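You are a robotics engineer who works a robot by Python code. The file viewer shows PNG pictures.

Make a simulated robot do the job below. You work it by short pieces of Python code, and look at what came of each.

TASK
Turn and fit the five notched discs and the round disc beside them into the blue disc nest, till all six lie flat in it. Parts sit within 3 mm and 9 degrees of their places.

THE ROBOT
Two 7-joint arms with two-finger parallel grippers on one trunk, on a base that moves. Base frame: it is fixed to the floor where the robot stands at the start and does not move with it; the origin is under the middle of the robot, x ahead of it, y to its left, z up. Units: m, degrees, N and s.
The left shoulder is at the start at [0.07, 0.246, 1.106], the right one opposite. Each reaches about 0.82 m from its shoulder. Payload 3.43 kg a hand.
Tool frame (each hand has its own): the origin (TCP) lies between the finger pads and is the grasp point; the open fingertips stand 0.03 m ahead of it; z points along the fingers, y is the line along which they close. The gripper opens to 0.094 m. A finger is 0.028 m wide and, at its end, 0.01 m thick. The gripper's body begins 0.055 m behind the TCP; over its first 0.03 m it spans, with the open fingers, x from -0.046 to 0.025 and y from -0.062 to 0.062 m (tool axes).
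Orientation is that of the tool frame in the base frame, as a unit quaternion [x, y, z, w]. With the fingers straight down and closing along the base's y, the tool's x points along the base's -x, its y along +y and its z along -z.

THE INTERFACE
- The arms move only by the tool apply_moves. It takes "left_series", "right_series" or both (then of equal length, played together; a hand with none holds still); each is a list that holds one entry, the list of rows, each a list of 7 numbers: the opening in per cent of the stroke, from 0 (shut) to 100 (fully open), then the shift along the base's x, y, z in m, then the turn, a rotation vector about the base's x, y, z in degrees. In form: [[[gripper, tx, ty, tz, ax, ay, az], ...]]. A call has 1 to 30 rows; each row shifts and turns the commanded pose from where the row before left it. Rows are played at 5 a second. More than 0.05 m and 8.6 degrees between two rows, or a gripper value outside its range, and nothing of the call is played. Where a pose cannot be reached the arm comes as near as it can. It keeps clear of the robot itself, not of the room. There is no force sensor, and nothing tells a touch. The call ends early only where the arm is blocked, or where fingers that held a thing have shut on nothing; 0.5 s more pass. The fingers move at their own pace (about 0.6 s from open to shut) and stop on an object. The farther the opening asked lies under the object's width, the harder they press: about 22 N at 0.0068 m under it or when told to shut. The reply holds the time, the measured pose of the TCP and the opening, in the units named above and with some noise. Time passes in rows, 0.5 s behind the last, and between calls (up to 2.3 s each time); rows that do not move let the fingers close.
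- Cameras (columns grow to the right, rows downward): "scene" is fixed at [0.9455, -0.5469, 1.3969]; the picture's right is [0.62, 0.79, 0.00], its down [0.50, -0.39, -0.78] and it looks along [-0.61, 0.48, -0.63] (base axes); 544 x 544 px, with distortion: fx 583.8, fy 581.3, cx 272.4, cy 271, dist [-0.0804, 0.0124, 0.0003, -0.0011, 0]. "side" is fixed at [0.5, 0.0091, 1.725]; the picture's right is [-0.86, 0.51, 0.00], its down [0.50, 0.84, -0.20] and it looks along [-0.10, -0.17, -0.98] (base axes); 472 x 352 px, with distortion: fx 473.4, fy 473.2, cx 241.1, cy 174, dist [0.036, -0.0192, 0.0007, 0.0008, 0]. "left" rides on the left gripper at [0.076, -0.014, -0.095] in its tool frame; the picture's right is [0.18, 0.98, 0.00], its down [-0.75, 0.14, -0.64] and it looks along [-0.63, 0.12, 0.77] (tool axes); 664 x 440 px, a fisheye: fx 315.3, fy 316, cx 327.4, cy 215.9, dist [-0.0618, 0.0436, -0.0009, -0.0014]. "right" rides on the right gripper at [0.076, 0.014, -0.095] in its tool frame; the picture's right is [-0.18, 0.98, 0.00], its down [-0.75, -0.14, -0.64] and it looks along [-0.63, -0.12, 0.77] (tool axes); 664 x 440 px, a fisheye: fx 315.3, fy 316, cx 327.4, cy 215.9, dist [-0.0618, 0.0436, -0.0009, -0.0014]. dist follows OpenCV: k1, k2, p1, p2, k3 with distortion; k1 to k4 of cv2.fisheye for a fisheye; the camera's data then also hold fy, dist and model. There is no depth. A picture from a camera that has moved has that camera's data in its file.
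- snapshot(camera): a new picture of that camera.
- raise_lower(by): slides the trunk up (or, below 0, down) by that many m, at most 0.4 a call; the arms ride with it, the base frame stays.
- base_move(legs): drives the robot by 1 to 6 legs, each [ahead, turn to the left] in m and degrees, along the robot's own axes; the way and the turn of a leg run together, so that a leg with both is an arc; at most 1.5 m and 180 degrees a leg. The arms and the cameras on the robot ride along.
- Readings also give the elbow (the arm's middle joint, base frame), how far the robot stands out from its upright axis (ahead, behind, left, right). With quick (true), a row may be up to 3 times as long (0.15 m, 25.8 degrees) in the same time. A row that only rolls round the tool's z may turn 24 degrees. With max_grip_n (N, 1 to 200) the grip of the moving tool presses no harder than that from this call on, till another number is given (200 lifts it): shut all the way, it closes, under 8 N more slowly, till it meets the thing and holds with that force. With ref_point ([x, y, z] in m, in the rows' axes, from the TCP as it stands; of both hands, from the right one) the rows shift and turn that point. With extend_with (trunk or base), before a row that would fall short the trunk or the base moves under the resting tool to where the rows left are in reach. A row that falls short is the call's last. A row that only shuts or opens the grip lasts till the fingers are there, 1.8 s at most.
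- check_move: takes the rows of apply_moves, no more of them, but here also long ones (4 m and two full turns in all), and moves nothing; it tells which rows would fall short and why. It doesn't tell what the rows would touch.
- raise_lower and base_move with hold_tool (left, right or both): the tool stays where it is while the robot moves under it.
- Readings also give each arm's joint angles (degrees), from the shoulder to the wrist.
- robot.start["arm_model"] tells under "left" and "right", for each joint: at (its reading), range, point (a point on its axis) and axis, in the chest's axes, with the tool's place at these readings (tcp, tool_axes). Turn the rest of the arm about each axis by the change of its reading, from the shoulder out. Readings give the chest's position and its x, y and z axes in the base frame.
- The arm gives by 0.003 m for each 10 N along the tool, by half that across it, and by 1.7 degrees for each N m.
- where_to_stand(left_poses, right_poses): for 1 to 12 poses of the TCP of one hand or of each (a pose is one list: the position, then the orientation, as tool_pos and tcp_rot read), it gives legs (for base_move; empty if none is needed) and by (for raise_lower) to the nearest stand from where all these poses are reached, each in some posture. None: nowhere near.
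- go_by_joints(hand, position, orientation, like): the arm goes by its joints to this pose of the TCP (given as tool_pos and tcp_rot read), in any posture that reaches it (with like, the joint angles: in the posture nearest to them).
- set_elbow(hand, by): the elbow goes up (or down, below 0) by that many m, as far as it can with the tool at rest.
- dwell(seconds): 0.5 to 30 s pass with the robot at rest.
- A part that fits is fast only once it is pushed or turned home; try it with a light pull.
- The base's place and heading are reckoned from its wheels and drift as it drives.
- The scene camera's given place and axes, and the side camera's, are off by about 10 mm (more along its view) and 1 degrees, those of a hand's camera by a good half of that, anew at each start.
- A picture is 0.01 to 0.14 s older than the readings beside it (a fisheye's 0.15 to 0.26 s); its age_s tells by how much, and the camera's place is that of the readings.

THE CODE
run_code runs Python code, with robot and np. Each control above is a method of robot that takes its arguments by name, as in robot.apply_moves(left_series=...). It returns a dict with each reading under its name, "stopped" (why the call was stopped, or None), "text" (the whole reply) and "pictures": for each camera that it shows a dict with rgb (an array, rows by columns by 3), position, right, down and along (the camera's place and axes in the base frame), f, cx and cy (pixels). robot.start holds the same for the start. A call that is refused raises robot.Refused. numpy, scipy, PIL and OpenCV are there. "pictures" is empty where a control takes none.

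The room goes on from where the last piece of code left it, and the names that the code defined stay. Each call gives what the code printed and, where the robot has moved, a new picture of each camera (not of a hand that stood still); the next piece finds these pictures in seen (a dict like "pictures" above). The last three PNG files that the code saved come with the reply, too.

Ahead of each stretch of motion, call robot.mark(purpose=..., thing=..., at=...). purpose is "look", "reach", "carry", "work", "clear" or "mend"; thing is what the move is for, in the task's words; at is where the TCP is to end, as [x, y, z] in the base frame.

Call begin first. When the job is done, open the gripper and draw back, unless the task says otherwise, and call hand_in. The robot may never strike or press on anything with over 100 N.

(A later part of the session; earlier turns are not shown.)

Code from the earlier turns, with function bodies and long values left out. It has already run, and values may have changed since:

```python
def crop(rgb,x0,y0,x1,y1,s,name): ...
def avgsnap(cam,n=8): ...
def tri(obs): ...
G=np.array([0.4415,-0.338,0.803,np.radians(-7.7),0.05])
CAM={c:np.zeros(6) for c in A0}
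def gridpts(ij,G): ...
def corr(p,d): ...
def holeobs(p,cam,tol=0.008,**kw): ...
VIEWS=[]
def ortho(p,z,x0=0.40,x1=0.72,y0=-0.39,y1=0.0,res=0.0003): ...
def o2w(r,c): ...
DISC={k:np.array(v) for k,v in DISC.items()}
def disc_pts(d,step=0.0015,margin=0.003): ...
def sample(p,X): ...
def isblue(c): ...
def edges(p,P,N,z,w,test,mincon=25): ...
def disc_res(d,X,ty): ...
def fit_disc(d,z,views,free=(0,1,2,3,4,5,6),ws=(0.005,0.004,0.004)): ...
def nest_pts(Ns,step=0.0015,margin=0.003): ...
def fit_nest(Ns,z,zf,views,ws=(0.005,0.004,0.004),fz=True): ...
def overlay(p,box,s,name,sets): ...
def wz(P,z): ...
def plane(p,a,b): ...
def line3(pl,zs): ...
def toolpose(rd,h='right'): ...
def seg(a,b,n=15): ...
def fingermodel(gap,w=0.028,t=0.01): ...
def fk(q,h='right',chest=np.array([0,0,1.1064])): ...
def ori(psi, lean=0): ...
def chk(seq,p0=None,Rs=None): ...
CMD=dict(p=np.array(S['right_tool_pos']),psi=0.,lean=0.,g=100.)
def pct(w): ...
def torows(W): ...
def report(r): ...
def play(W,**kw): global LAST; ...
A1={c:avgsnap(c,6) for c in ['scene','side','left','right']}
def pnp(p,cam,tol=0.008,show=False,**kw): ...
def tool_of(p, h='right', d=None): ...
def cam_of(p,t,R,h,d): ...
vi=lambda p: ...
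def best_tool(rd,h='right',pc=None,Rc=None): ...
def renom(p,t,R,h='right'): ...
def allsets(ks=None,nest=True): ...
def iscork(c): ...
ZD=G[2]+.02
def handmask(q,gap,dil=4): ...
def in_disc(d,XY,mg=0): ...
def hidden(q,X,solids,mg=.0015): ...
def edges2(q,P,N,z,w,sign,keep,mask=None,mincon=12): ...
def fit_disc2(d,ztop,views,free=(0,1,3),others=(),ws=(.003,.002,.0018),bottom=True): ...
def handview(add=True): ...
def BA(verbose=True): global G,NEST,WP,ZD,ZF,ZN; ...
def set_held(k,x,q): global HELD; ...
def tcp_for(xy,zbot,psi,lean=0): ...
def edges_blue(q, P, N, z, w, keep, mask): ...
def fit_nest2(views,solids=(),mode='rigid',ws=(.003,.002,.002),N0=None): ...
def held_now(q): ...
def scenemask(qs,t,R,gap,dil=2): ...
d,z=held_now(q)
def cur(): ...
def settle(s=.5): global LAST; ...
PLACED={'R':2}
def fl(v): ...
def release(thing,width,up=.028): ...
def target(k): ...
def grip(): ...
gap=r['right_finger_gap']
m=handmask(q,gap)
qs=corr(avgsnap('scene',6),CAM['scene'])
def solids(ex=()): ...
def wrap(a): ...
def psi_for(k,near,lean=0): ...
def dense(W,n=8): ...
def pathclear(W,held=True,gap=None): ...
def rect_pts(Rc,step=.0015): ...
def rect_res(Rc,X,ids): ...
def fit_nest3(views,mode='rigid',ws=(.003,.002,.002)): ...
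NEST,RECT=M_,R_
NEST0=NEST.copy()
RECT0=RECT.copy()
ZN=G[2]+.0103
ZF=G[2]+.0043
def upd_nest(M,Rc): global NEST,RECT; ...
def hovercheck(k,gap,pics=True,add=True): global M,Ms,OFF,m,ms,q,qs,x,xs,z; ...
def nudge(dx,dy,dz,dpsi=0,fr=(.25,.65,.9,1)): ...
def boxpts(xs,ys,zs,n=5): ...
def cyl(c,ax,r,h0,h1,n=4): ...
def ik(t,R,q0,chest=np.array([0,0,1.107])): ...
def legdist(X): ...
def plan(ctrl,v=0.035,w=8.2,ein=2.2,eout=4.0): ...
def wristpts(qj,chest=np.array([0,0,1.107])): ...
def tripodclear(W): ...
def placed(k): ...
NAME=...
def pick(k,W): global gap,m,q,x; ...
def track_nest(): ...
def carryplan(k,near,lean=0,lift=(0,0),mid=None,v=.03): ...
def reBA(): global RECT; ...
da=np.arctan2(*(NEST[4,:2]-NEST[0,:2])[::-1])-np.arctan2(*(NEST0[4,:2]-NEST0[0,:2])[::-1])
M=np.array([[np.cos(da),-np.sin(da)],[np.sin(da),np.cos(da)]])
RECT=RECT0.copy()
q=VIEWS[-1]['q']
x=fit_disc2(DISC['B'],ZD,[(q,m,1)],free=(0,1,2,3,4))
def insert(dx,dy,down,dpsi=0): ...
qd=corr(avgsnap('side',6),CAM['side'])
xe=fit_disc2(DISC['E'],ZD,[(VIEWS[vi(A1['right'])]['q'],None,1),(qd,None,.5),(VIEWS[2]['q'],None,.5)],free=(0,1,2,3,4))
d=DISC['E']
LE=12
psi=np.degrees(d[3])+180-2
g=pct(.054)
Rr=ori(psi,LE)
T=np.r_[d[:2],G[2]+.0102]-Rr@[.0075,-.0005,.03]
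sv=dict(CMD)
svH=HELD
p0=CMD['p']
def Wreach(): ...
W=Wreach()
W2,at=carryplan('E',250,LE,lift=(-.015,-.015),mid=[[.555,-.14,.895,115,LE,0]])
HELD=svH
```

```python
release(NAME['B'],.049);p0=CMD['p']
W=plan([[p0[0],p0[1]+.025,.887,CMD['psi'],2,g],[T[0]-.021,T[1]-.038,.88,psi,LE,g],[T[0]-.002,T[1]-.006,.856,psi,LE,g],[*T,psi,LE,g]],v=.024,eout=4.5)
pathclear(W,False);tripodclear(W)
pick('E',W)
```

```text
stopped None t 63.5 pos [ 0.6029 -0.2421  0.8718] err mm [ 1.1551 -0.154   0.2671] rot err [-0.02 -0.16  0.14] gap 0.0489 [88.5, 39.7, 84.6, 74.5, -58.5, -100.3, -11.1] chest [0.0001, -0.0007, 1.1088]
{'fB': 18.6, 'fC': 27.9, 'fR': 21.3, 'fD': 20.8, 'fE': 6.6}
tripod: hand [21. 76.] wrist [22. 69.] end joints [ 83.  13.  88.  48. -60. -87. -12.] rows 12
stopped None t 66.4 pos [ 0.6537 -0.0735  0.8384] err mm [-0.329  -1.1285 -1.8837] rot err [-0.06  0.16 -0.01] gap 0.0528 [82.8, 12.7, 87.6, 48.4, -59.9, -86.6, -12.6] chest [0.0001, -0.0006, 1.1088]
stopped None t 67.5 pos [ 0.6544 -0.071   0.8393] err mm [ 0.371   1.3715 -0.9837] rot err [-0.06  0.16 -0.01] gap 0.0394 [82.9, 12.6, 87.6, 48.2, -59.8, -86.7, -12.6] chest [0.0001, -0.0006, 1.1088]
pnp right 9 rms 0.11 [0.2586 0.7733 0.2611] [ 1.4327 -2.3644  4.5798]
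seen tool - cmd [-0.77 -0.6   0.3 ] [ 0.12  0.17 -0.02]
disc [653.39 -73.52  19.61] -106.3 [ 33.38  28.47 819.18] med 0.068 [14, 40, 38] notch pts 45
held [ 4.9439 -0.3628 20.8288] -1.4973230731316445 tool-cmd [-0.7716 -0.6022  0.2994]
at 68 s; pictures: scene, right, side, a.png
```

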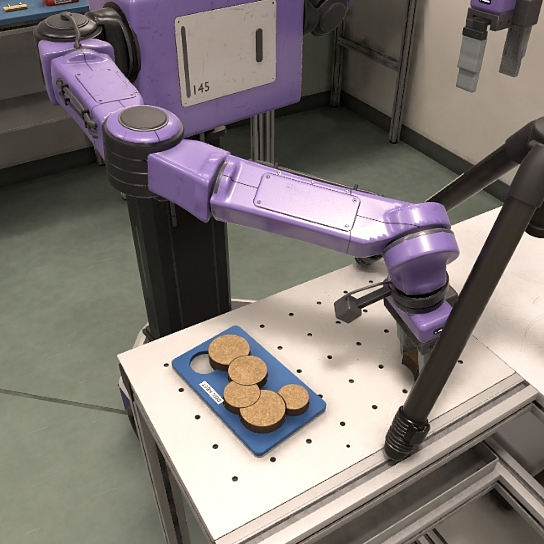

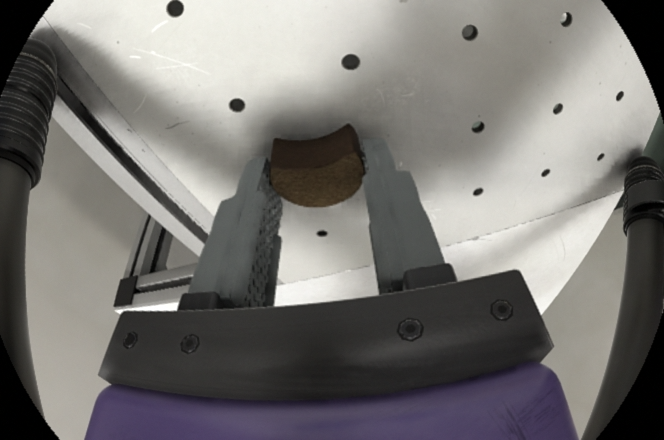

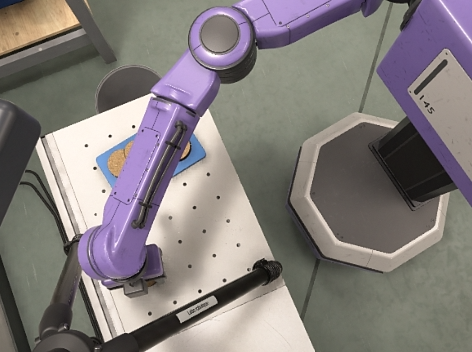

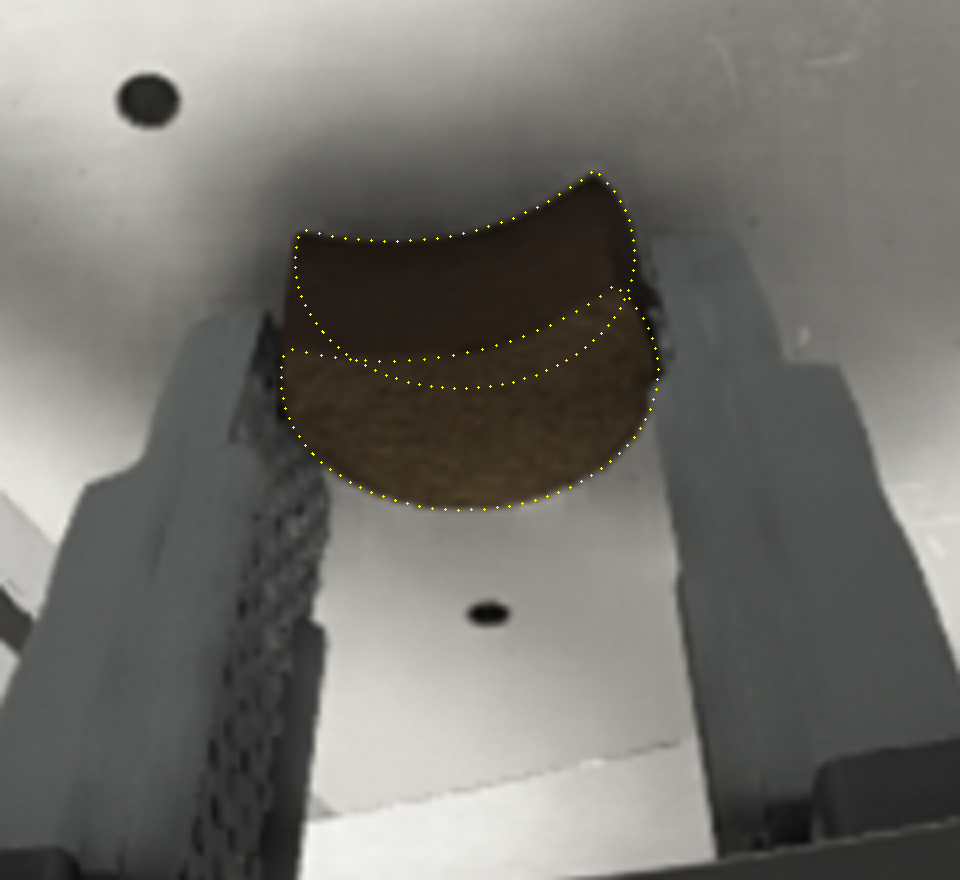

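```python
track_nest()
k='E';tg=target(k);psE=psi_for(k,250,LE);u=np.array([np.cos(tg[3]),np.sin(tg[3]),0])
TE=tcp_for(tg[:2],ZN+.0035,psE,LE)-.0025*u;p0=CMD['p']
W=plan([[p0[0]-.015,p0[1]-.015,p0[2]+.05,CMD['psi'],LE,0],[.555,-.14,.895,115,LE,0],[*(TE-.006*u+[0,0,.04]),psE-3,LE,0],[*(TE-.006*u+[0,0,.022]),psE,LE,0]],v=.03,eout=3.5)
pathclear(W,gap=gap);tripodclear(W)
c=robot.check_move(right_series=[torows(W)]);print(c['text'])
assert 'every row is in reach' in c['text']
robot.mark(purpose='carry',thing=NAME['E'],at=fl(tcp_for(tg[:2],ZF,psE,LE)))
r=play(W);print(r['text'])
```

```text
nest shift [-0.09 -0.04] 0.06 med 0.126 [43, 31, 164]
{'fA': 24.0, 'dA': 14.4, 'dR': 26.6}
tripod: hand [23. 75.] wrist [26. 70.] end joints [  65.   59.  112.  107.  -59. -132. -158.] rows 26
every row is in reach
stopped None t 73.2 pos [ 0.4736 -0.3017  0.8749] err mm [-0.3914  0.04   -1.4815] rot err [ 0.17  0.1  -0.13] gap 0.0395 [64.3, 59.1, 113.2, 107.3, -58.3, -133.1, -157.8] chest [0.0005, 0.0005, 1.1061]
time: 73.2
left_tool_pos: [0.4971, 0.2006, 1.1208]
left_tcp_rot: [0.0, 1.0, 0.0, -0.001]
left_finger_gap: 0.094
left_joint angles: [159.2, 21.3, 27.1, 92.7, -0.2, -93.6, 54.8]
left_elbow: [0.1909, 0.3431, 1.3527]
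right_tool_pos: [0.4736, -0.3017, 0.8749]
right_tcp_rot: [0.81, 0.578, -0.085, 0.059]
right_finger_gap: 0.0395
right_joint angles: [64.3, 59.1, 113.2, 107.3, -58.3, -133.1, -157.8]
right_elbow: [0.2306, -0.4808, 1.0433]
right joints allow a turn about the tool's z of: [340.0, -30.0]
trunk travel left (down, up): [-0.686, 0.154]
robot x, y, heading: [0.0017, -0.0029, -0.0]
stands out: [0.556, 0.272, 0.413, 0.556]
chest position: [0.0005, 0.0005, 1.1061]
chest axes: [[1.0, 0.0, -0.0002], [0.0, 1.0, 0.0001], [0.0002, -0.0001, 1.0]]
at 73 s; pictures: scene, right, side
```

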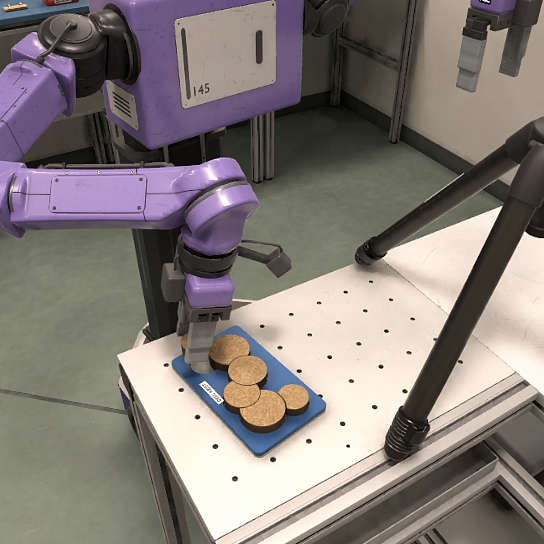

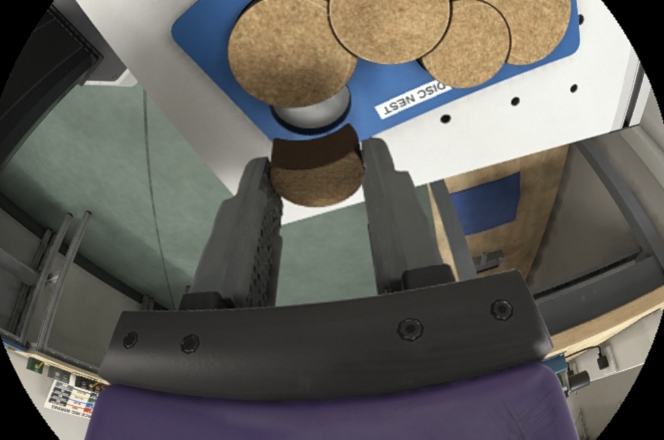

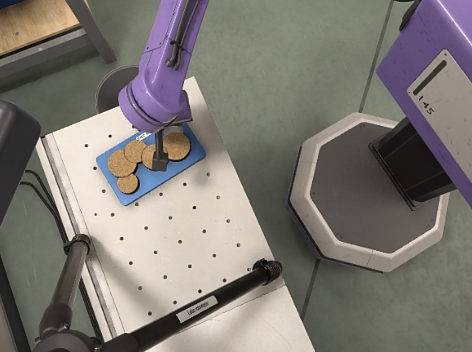

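```python
W=plan([[*(TE-.003*u+[0,0,.008]),psE,LE,0],[*TE,psE,LE,0]],v=.012,eout=3)
pathclear(W,gap=gap)
play(W);settle(1.0);hovercheck('E',gap,add=False,pics=False)
st=allsets('')+[(wz(rect_pts(RECT)[0],ZN),(255,0,0))]+[(wz(disc_pts(x[:6],margin=0)[0],zz),(255,255,0)) for zz in(z,z-.02)]+[(wz(disc_pts(o[0],margin=0)[0],o[2]),(0,255,255)) for o in solids('E')]
overlay(q,(130,0,630,260),3,'a.png',st);overlay(qs,(160,310,290,420),9,'b.png',st)
for kk in 'AR':
    xa=fit_disc2(DISC[kk],ZF+.02,[(q,m,1)],free=(0,1),bottom=False,others=solids((kk,'E'))+[(x[:6],z-.02,z)]);print(kk,(xa[:2]-NEST[PLACED[kk],:2])*1000)
```

```text
{'fA': 6.8, 'dA': 3.4, 'fC': 29.1, 'fR': 18.4, 'dR': 21.6}
stopped None t 74.4 pos [ 0.4756 -0.2964  0.8534] err mm [-0.1852 -0.3856 -0.9815] rot err [ 0.    0.12 -0.22] gap 0.0395 [62.1, 57.5, 112.6, 105.9, -62.7, -129.9, -159.6] chest [0.0005, 0.0005, 1.1061]
stopped None t 75.4 pos [ 0.4756 -0.2964  0.8535] err mm [-0.1852 -0.3856 -0.8815] rot err [ 0.07  0.03 -0.22] gap 0.0395 [62.1, 57.5, 112.6, 105.9, -62.7, -129.9, -159.6] chest [0.0005, 0.0005, 1.1061]
pnp right 3 rms 0.02 [0.3271 0.702  0.1496] [ 2.5589 -1.972   5.9978]
seen tool - cmd [ 1.36 -0.87 -0.42] [ 0.03  0.02 -0.11]
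pred [ 476.9566 -296.2767] 72.49 above rim 3.08 above floor 9.08
disc [ 476.86 -296.05   19.61] 72.51 [ 33.38  28.47 832.56] med 0.064 [31, 40, 2] notch pts 30
nest shift [ 0.24 -0.51] 0.04 med 0.025 [0, 0, 0, 81, 0]
nest shift [0.01 0.01] 0.01 med 0.074 [0, 0, 118]
nest shift [ 0.2  -0.13] -0.06 med 0.11 [0, 0, 0, 80, 0, 0, 0, 118]
disc [ 477.85 -295.93   19.61] 72.51 [ 33.38  28.47 832.56] med 0.123 [7, 4, 0] notch pts 0
disc [ 476.93 -295.89   19.61] 72.46 [ 33.38  28.47 832.72] med 0.071 [31, 40, 2, 7, 2, 0] notch pts 30
OFFSET hand [ 0.25 -2.46] scene [ 1.48 -2.9 ] joint [ 0.39 -2.8 ] turn -0.08 bottom over table 13.54
disc [ 487.25 -260.98   27.77] -2.71 [ 44.84  25.72 823.48] med 0.176 [31, 98] notch pts 0
A [ 0.4871 -0.4329]
disc [ 531.78 -262.93   25.  ] 0.34 [1000.     10.    823.48] med 0.058 [8, 35] notch pts 0
R [-0.2678 -0.1171]
at 75 s; pictures: scene, right, side, a.png, b.png
```

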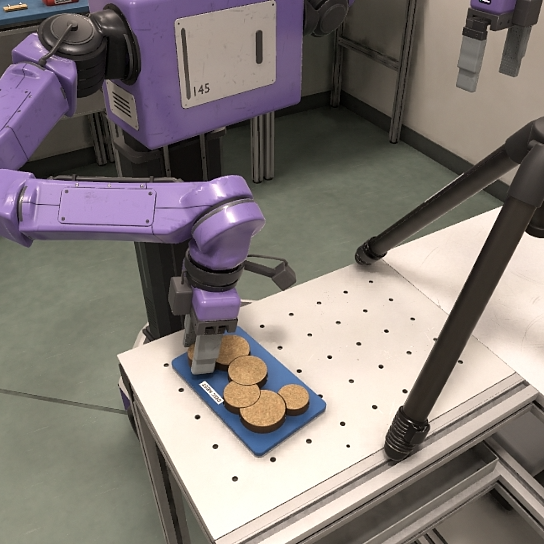

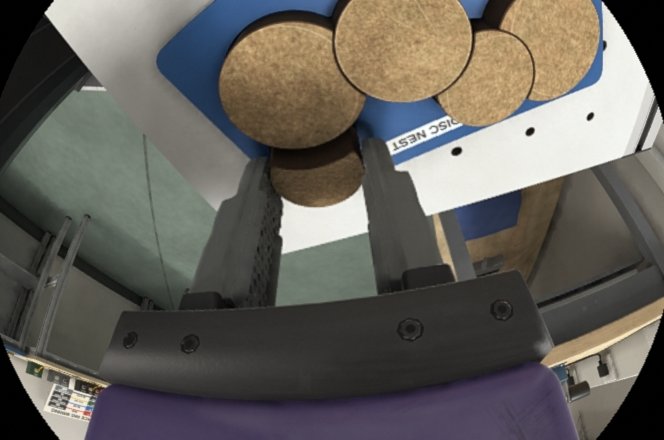

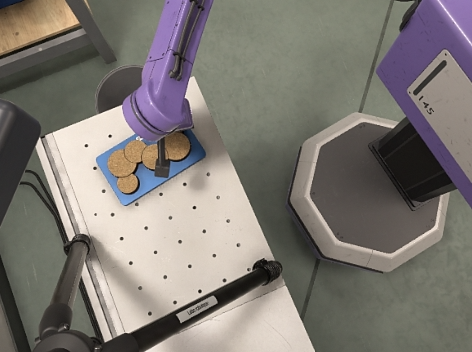

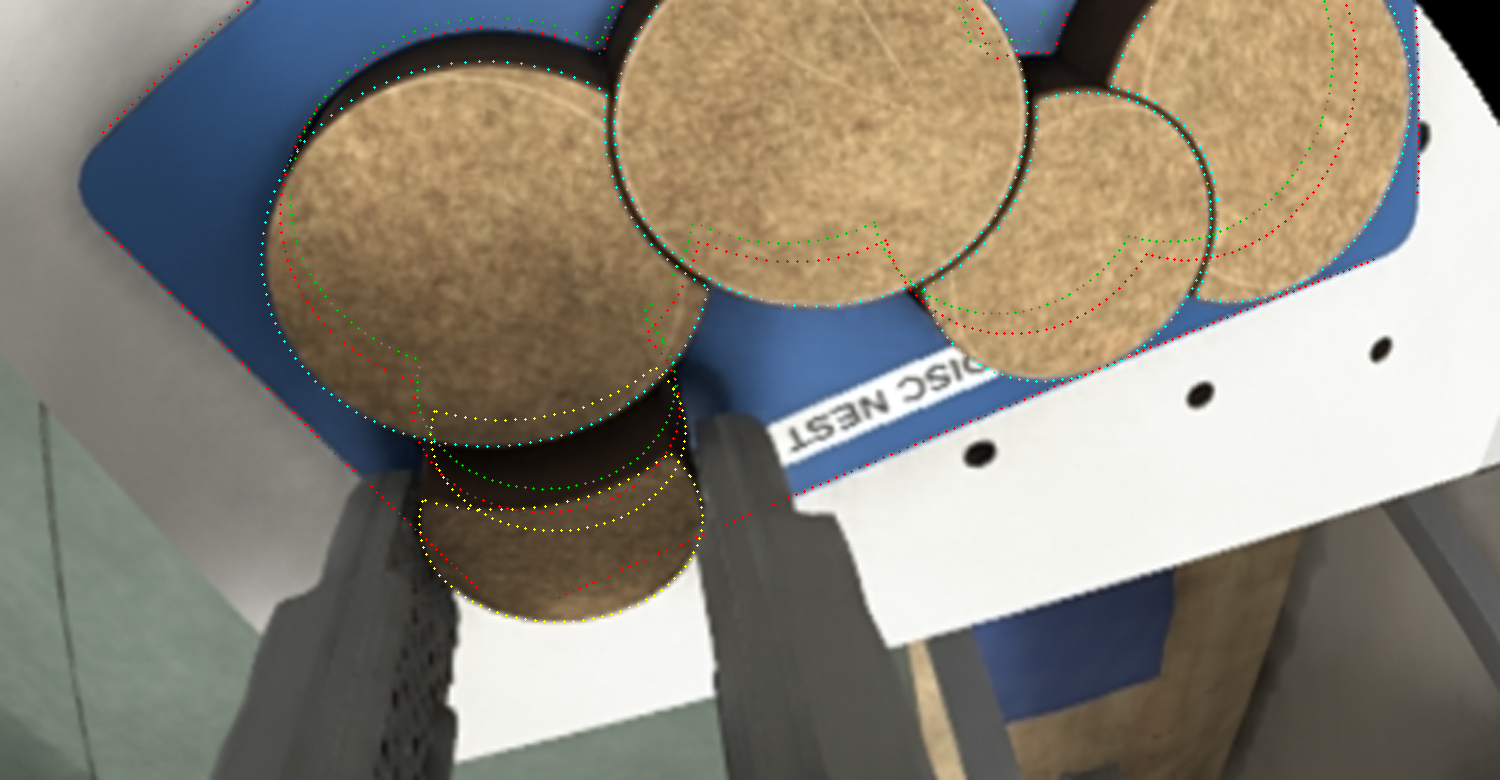

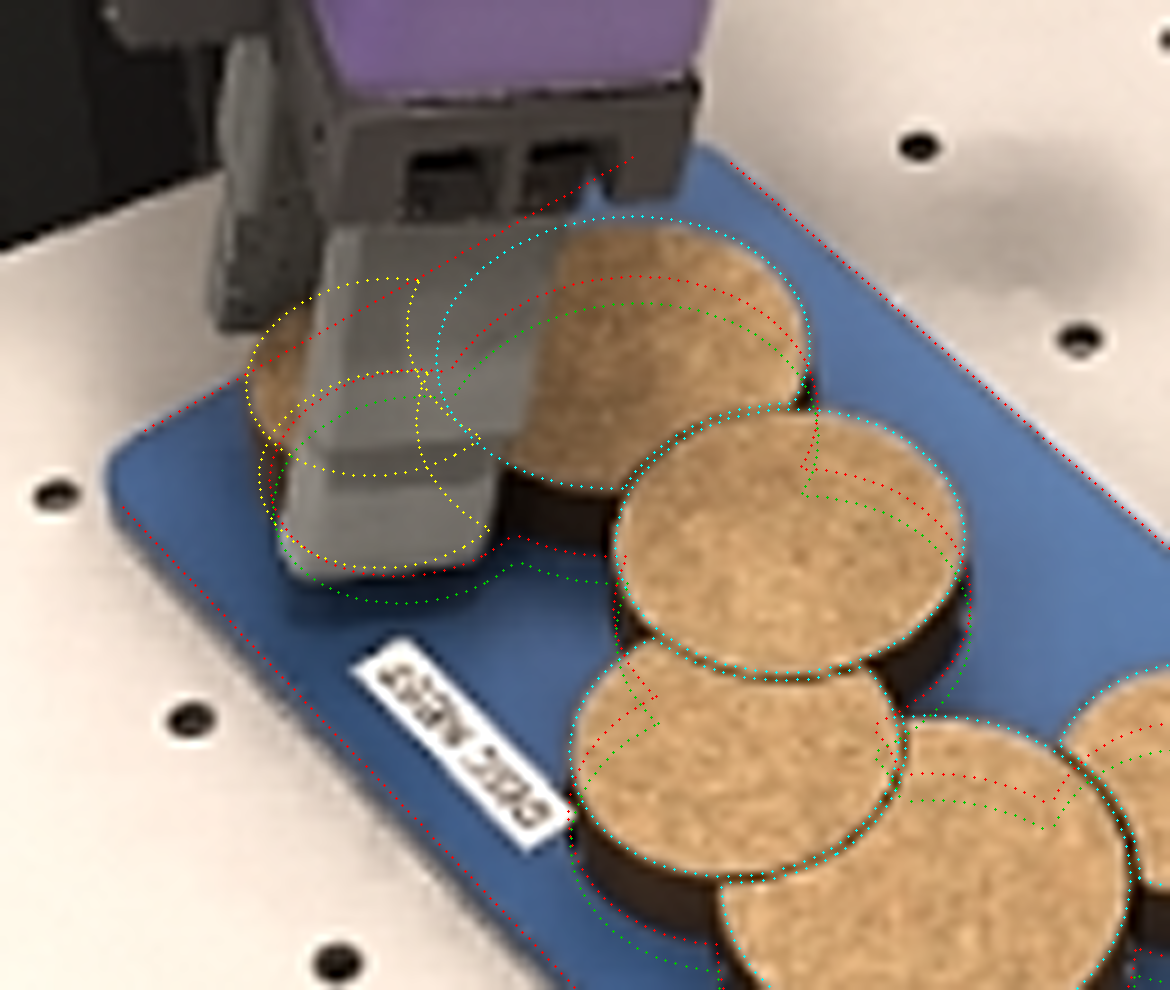

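```python
insert(-.4,2.65,8.8);hovercheck('E',gap,add=False,pics=False)
st=allsets('')+[(wz(rect_pts(RECT)[0],ZN),(255,0,0))]+[(wz(disc_pts(x[:6],margin=0)[0],zz),(255,255,0)) for zz in(z,)]+[(wz(disc_pts(o[0],margin=0)[0],o[2]),(0,255,255)) for o in solids('E')]
overlay(q,(130,0,630,260),3,'a.png',st);overlay(qs,(160,310,290,420),9,'b.png',st)
```

```text
stopped None t 77.4 pos [ 0.4748 -0.2938  0.8448] err mm [-0.5852 -0.4356 -0.7815] rot err [ 0.1   0.2  -0.14] gap 0.0395 [61.2, 57.1, 112.2, 105.7, -64.4, -128.5, -160.1] chest [0.0005, 0.0005, 1.1061]
stopped None t 77.9 pos [ 0.4748 -0.2937  0.8448] err mm [-0.5852 -0.3356 -0.7815] rot err [ 0.17  0.1  -0.13] gap 0.0395 [61.2, 57.1, 112.3, 105.7, -64.4, -128.5, -160.2] chest [0.0005, 0.0005, 1.1061]
pnp right 3 rms 0.06 [0.318  0.6545 0.1554] [ 2.1948 -1.9216  5.9888]
seen tool - cmd [ 0.84 -0.73 -0.35] [ 0.07  0.07 -0.13]
pred [ 476.027  -293.4661] 72.47 above rim -5.65 above floor 0.35
disc [ 475.97 -293.27   19.61] 72.47 [ 33.38  28.47 823.83] med 0.126 [1, 29, 0] notch pts 0
nest shift [-0.13 -0.46] 0.1 med 0.039 [0, 0, 0, 78, 0]
nest shift [-0.13  0.16] 0.04 med 0.095 [0, 0, 115]
nest shift [-0.15  0.03] 0.09 med 0.091 [0, 0, 0, 73, 0, 0, 0, 115]
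disc [ 475.57 -293.03   19.61] 72.47 [ 33.38  28.47 823.83] med 0.06 [8, 4, 0] notch pts 0
disc [ 476.08 -293.18   19.61] -1640.68 [ 33.38  28.47 823.88] med 0.112 [2, 20, 0, 7, 4, 0] notch pts 0
OFFSET hand [-0.47  0.4 ] scene [-0.85 -0.05] joint [-0.33 -0.02] turn 86.68 bottom over table 4.7
at 78 s; pictures: scene, right, side, a.png, b.png
```

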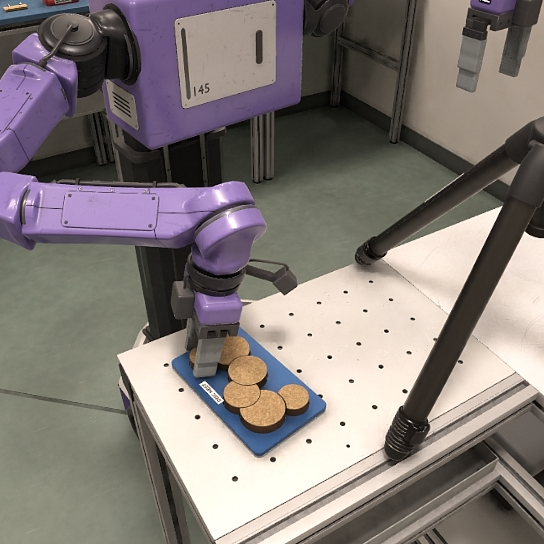

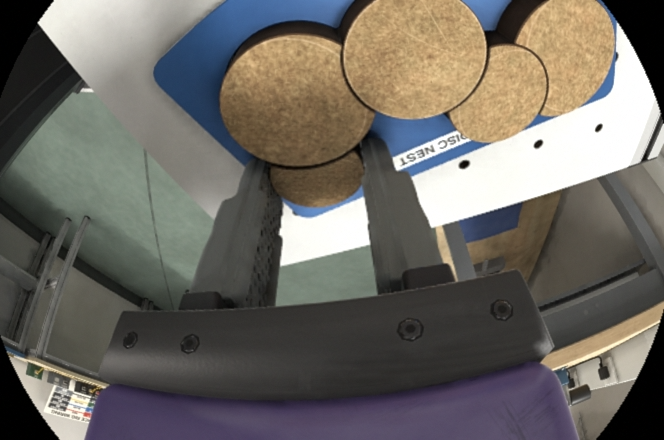

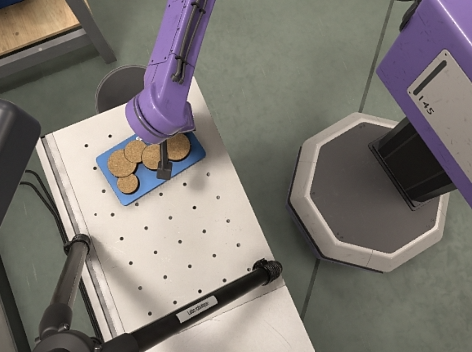

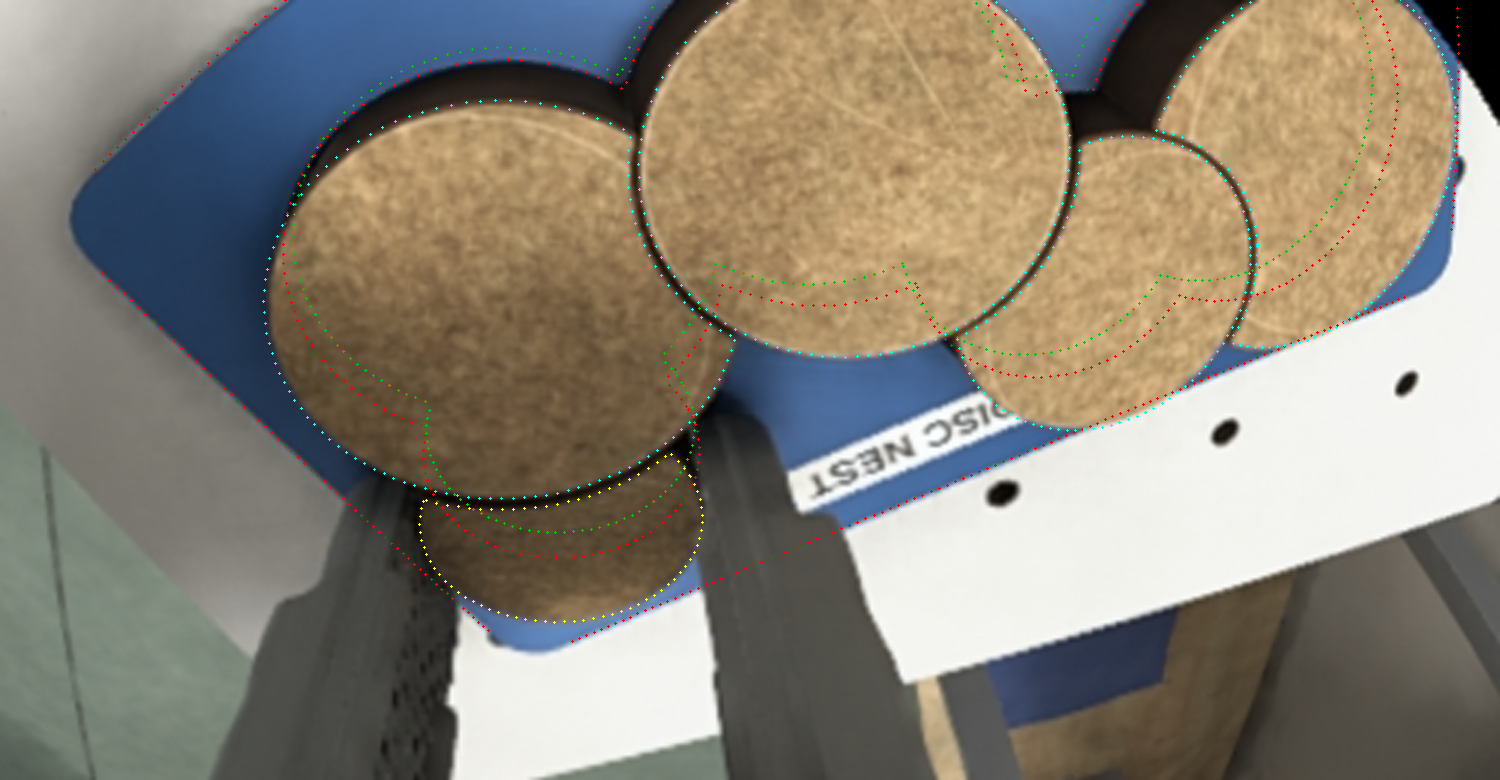

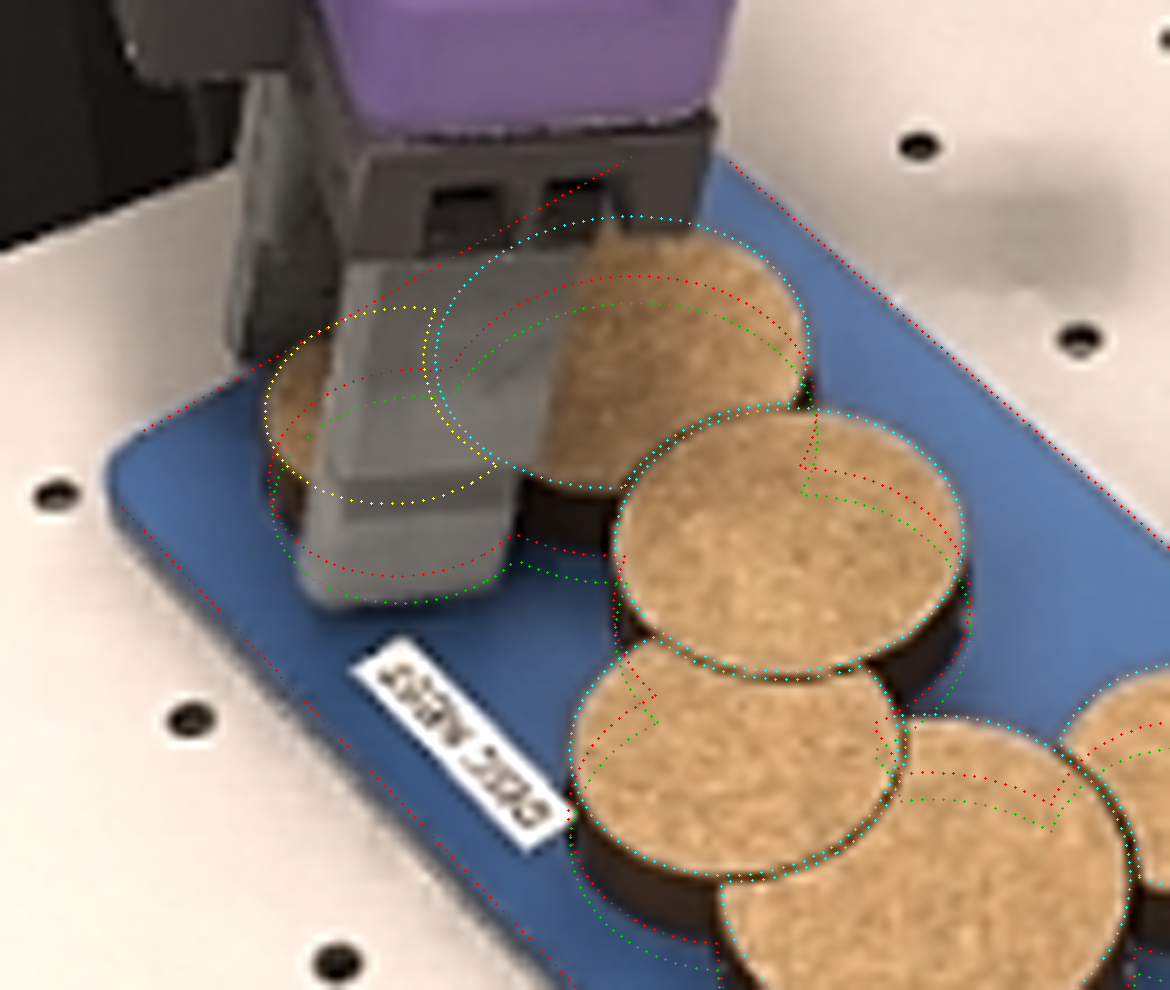

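```python
placed('E')
w=cur();w[5]=pct(.05);CMD['g']=w[5];p0=CMD['p']
W=np.r_[[w],plan([[p0[0],p0[1],p0[2]+.03,psE,LE,w[5]],[p0[0],p0[1]-.002,p0[2]+.07,psE,LE,70],[.42,-.35,.98,psE-25,0,100]],v=.03,ein=3,eout=3)]
c=robot.check_move(right_series=[torows(W)]);print(c['text']);pathclear(W,False)
assert 'every row is in reach' in c['text']
robot.mark(purpose='clear',thing=NAME['E'],at=fl(W[-1,:3]))
play(W);settle()
qs=corr(avgsnap('scene',8),CAM['scene']);qd=corr(avgsnap('side',8),CAM['side'])
M,Rc,_=fit_nest3([(qs,None,1,solids()),(qd,None,.6,solids())]);upd_nest(M,Rc)
print('nest moved',(NEST[:,:2].mean(0)-NEST0[:,:2].mean(0))*1000)
for kk in 'EARCDB':
    xa=fit_disc2(DISC[kk],ZF+.02,[(qs,None,1),(qd,None,.8)],free=(0,1,6),bottom=False,others=solids(kk));print('  ',kk,((xa[:2]-NEST[PLACED[kk],:2])*1000).round(1),'top over table',round((xa[6]-G[2])*1000,1))
crop(qs['rgb'],160,310,340,465,7,'a.png');crop(qd['rgb'],85,100,215,215,9,'b.png')
```

```text
every row is in reach
{'fA': 7.5, 'fC': 23.7, 'fR': 13.3, 'fE': 4.5}
stopped None t 80.7 pos [ 0.4195 -0.3506  0.9796] err mm [-0.5 -0.6 -0.4] rot err [0.02 0.26 0.27] gap 0.0934 [75.4, 80.7, 116.2, 118.8, -41.2, -126.9, -143.3] chest [0.0004, 0.0004, 1.1066]
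stopped None t 81.2 pos [ 0.4195 -0.3507  0.9796] err mm [-0.5 -0.7 -0.4] rot err [0.06 0.15 0.12] gap 0.0934 [75.4, 80.7, 116.2, 118.8, -41.3, -126.9, -143.3] chest [0.0004, 0.0005, 1.1066]
nest shift [0.08 0.02] -0.01 med 0.16 [0, 0, 145, 0, 0, 237]
nest moved [-0.5309  1.4773]
disc [ 475.59 -293.05   19.61] 72.63 [ 33.38  28.47 822.7 ] med 0.271 [41, 34, 5, 61] notch pts 0
   E [-0.9  0.1] top over table 23.5
disc [ 486.58 -260.78   27.77] -2.71 [ 44.84  25.72 822.67] med 0.19 [20, 75, 55, 30] notch pts 0
   A [-0.1 -0.2] top over table 23.5
disc [ 531.76 -262.73   25.  ] 0.34 [1000.     10.    822.96] med 0.194 [34, 44, 44, 29] notch pts 0
   R [-0.2  0.1] top over table 23.8
disc [ 557.66 -290.83   22.65] 132.44 [ 37.82  25.78 822.69] med 0.163 [26, 28, 5, 48] notch pts 0
   C [-0.2  0.3] top over table 23.5
disc [ 591.64 -283.93   27.59] -167.71 [ 34.47  23.45 822.53] med 0.165 [75, 17, 18, 55] notch pts 0
   D [-0.3 -0.2] top over table 23.3
disc [ 601.27 -243.94   19.65] -102.95 [ 40.63  28.55 822.8 ] med 0.167 [32, 56, 43, 23] notch pts 0
   B [ 0.2 -0.1] top over table 23.6
at 81 s; pictures: scene, right, side, a.png, b.png
```

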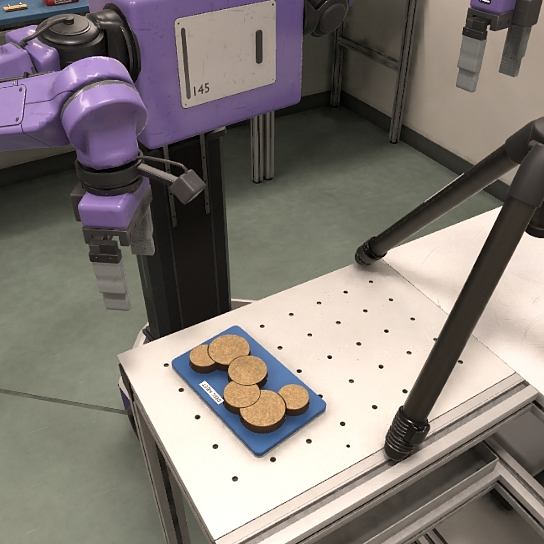

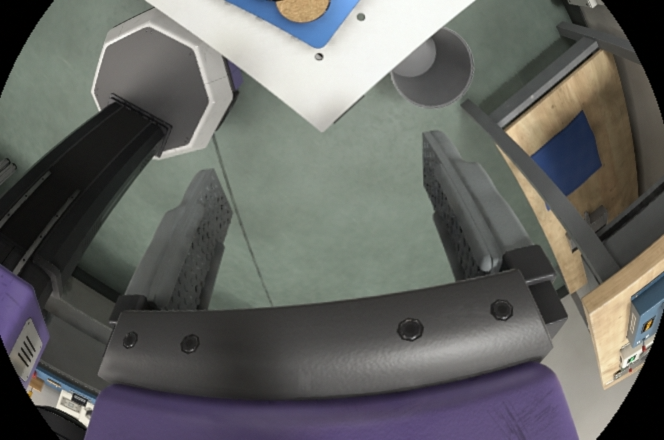

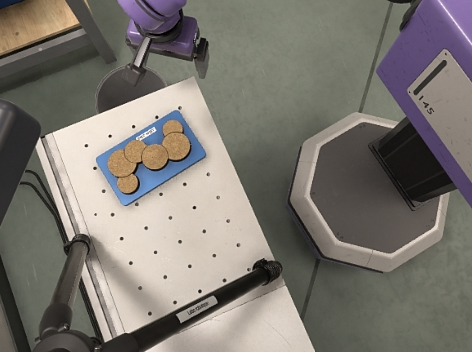

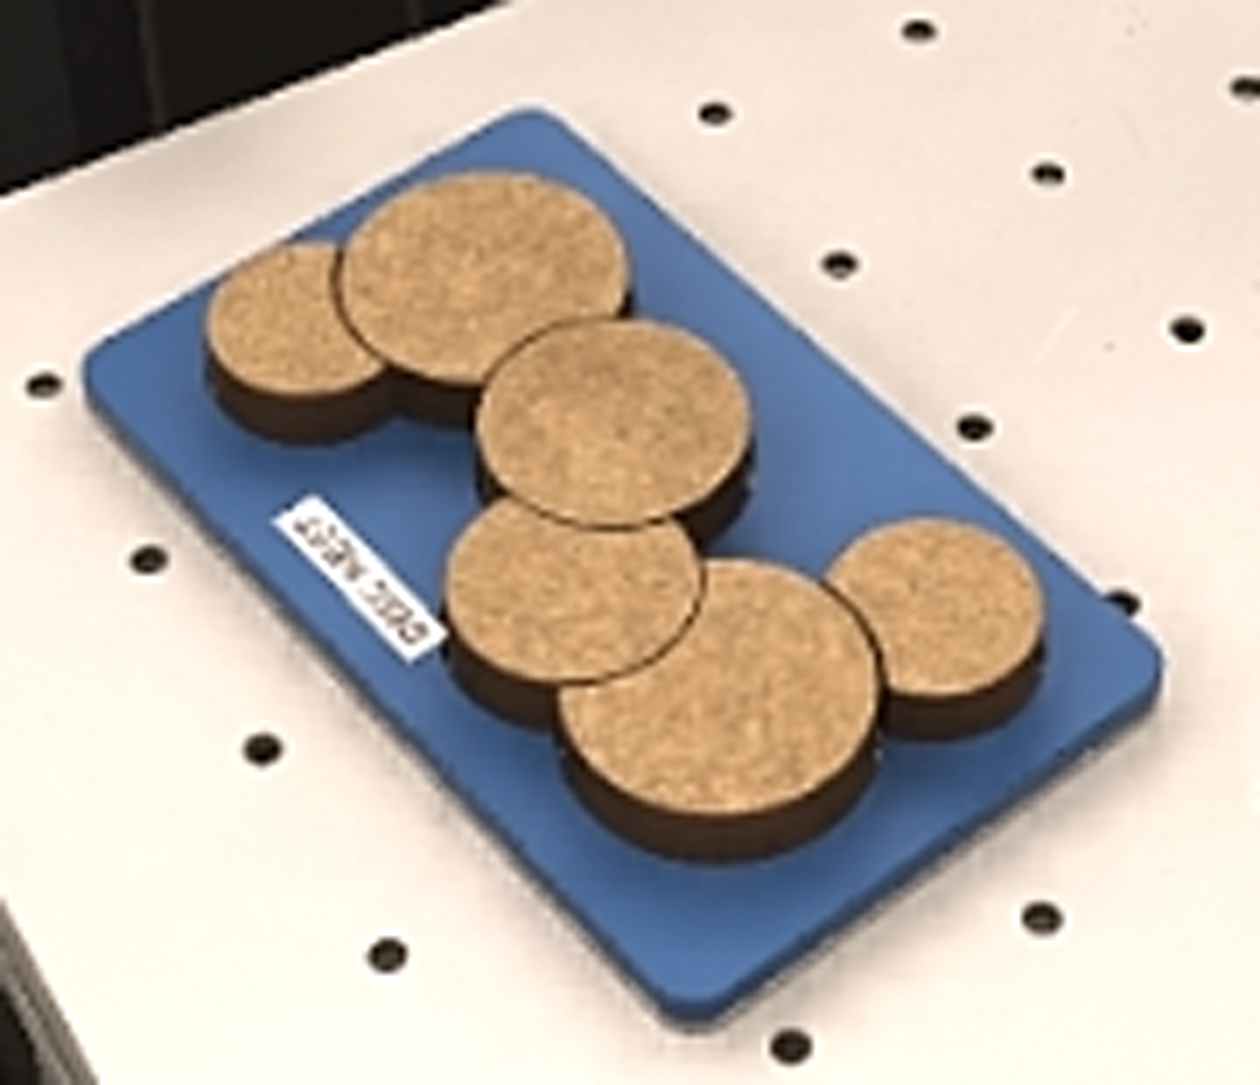

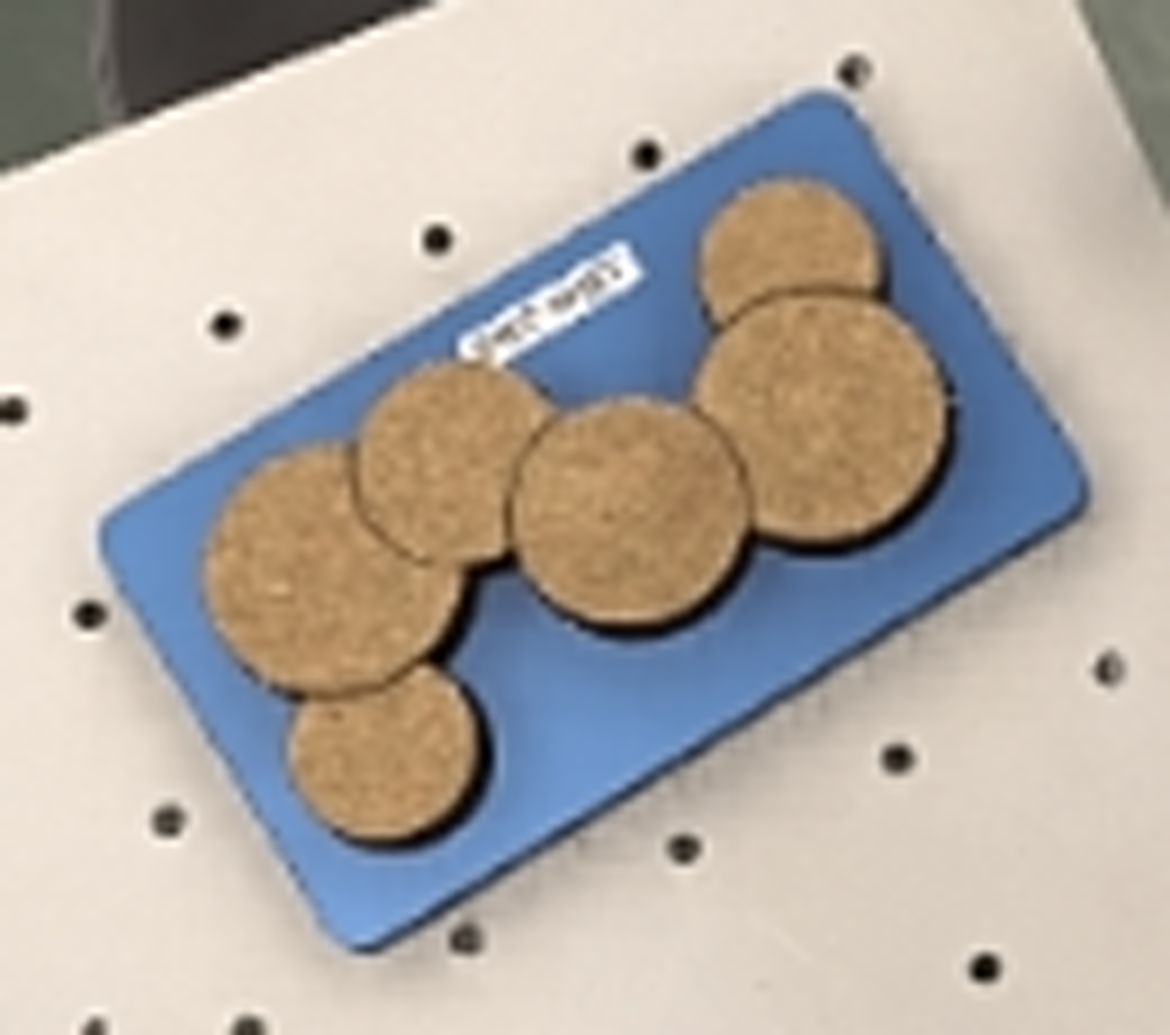

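Request:
hand_in()

```text
Handed in.
```

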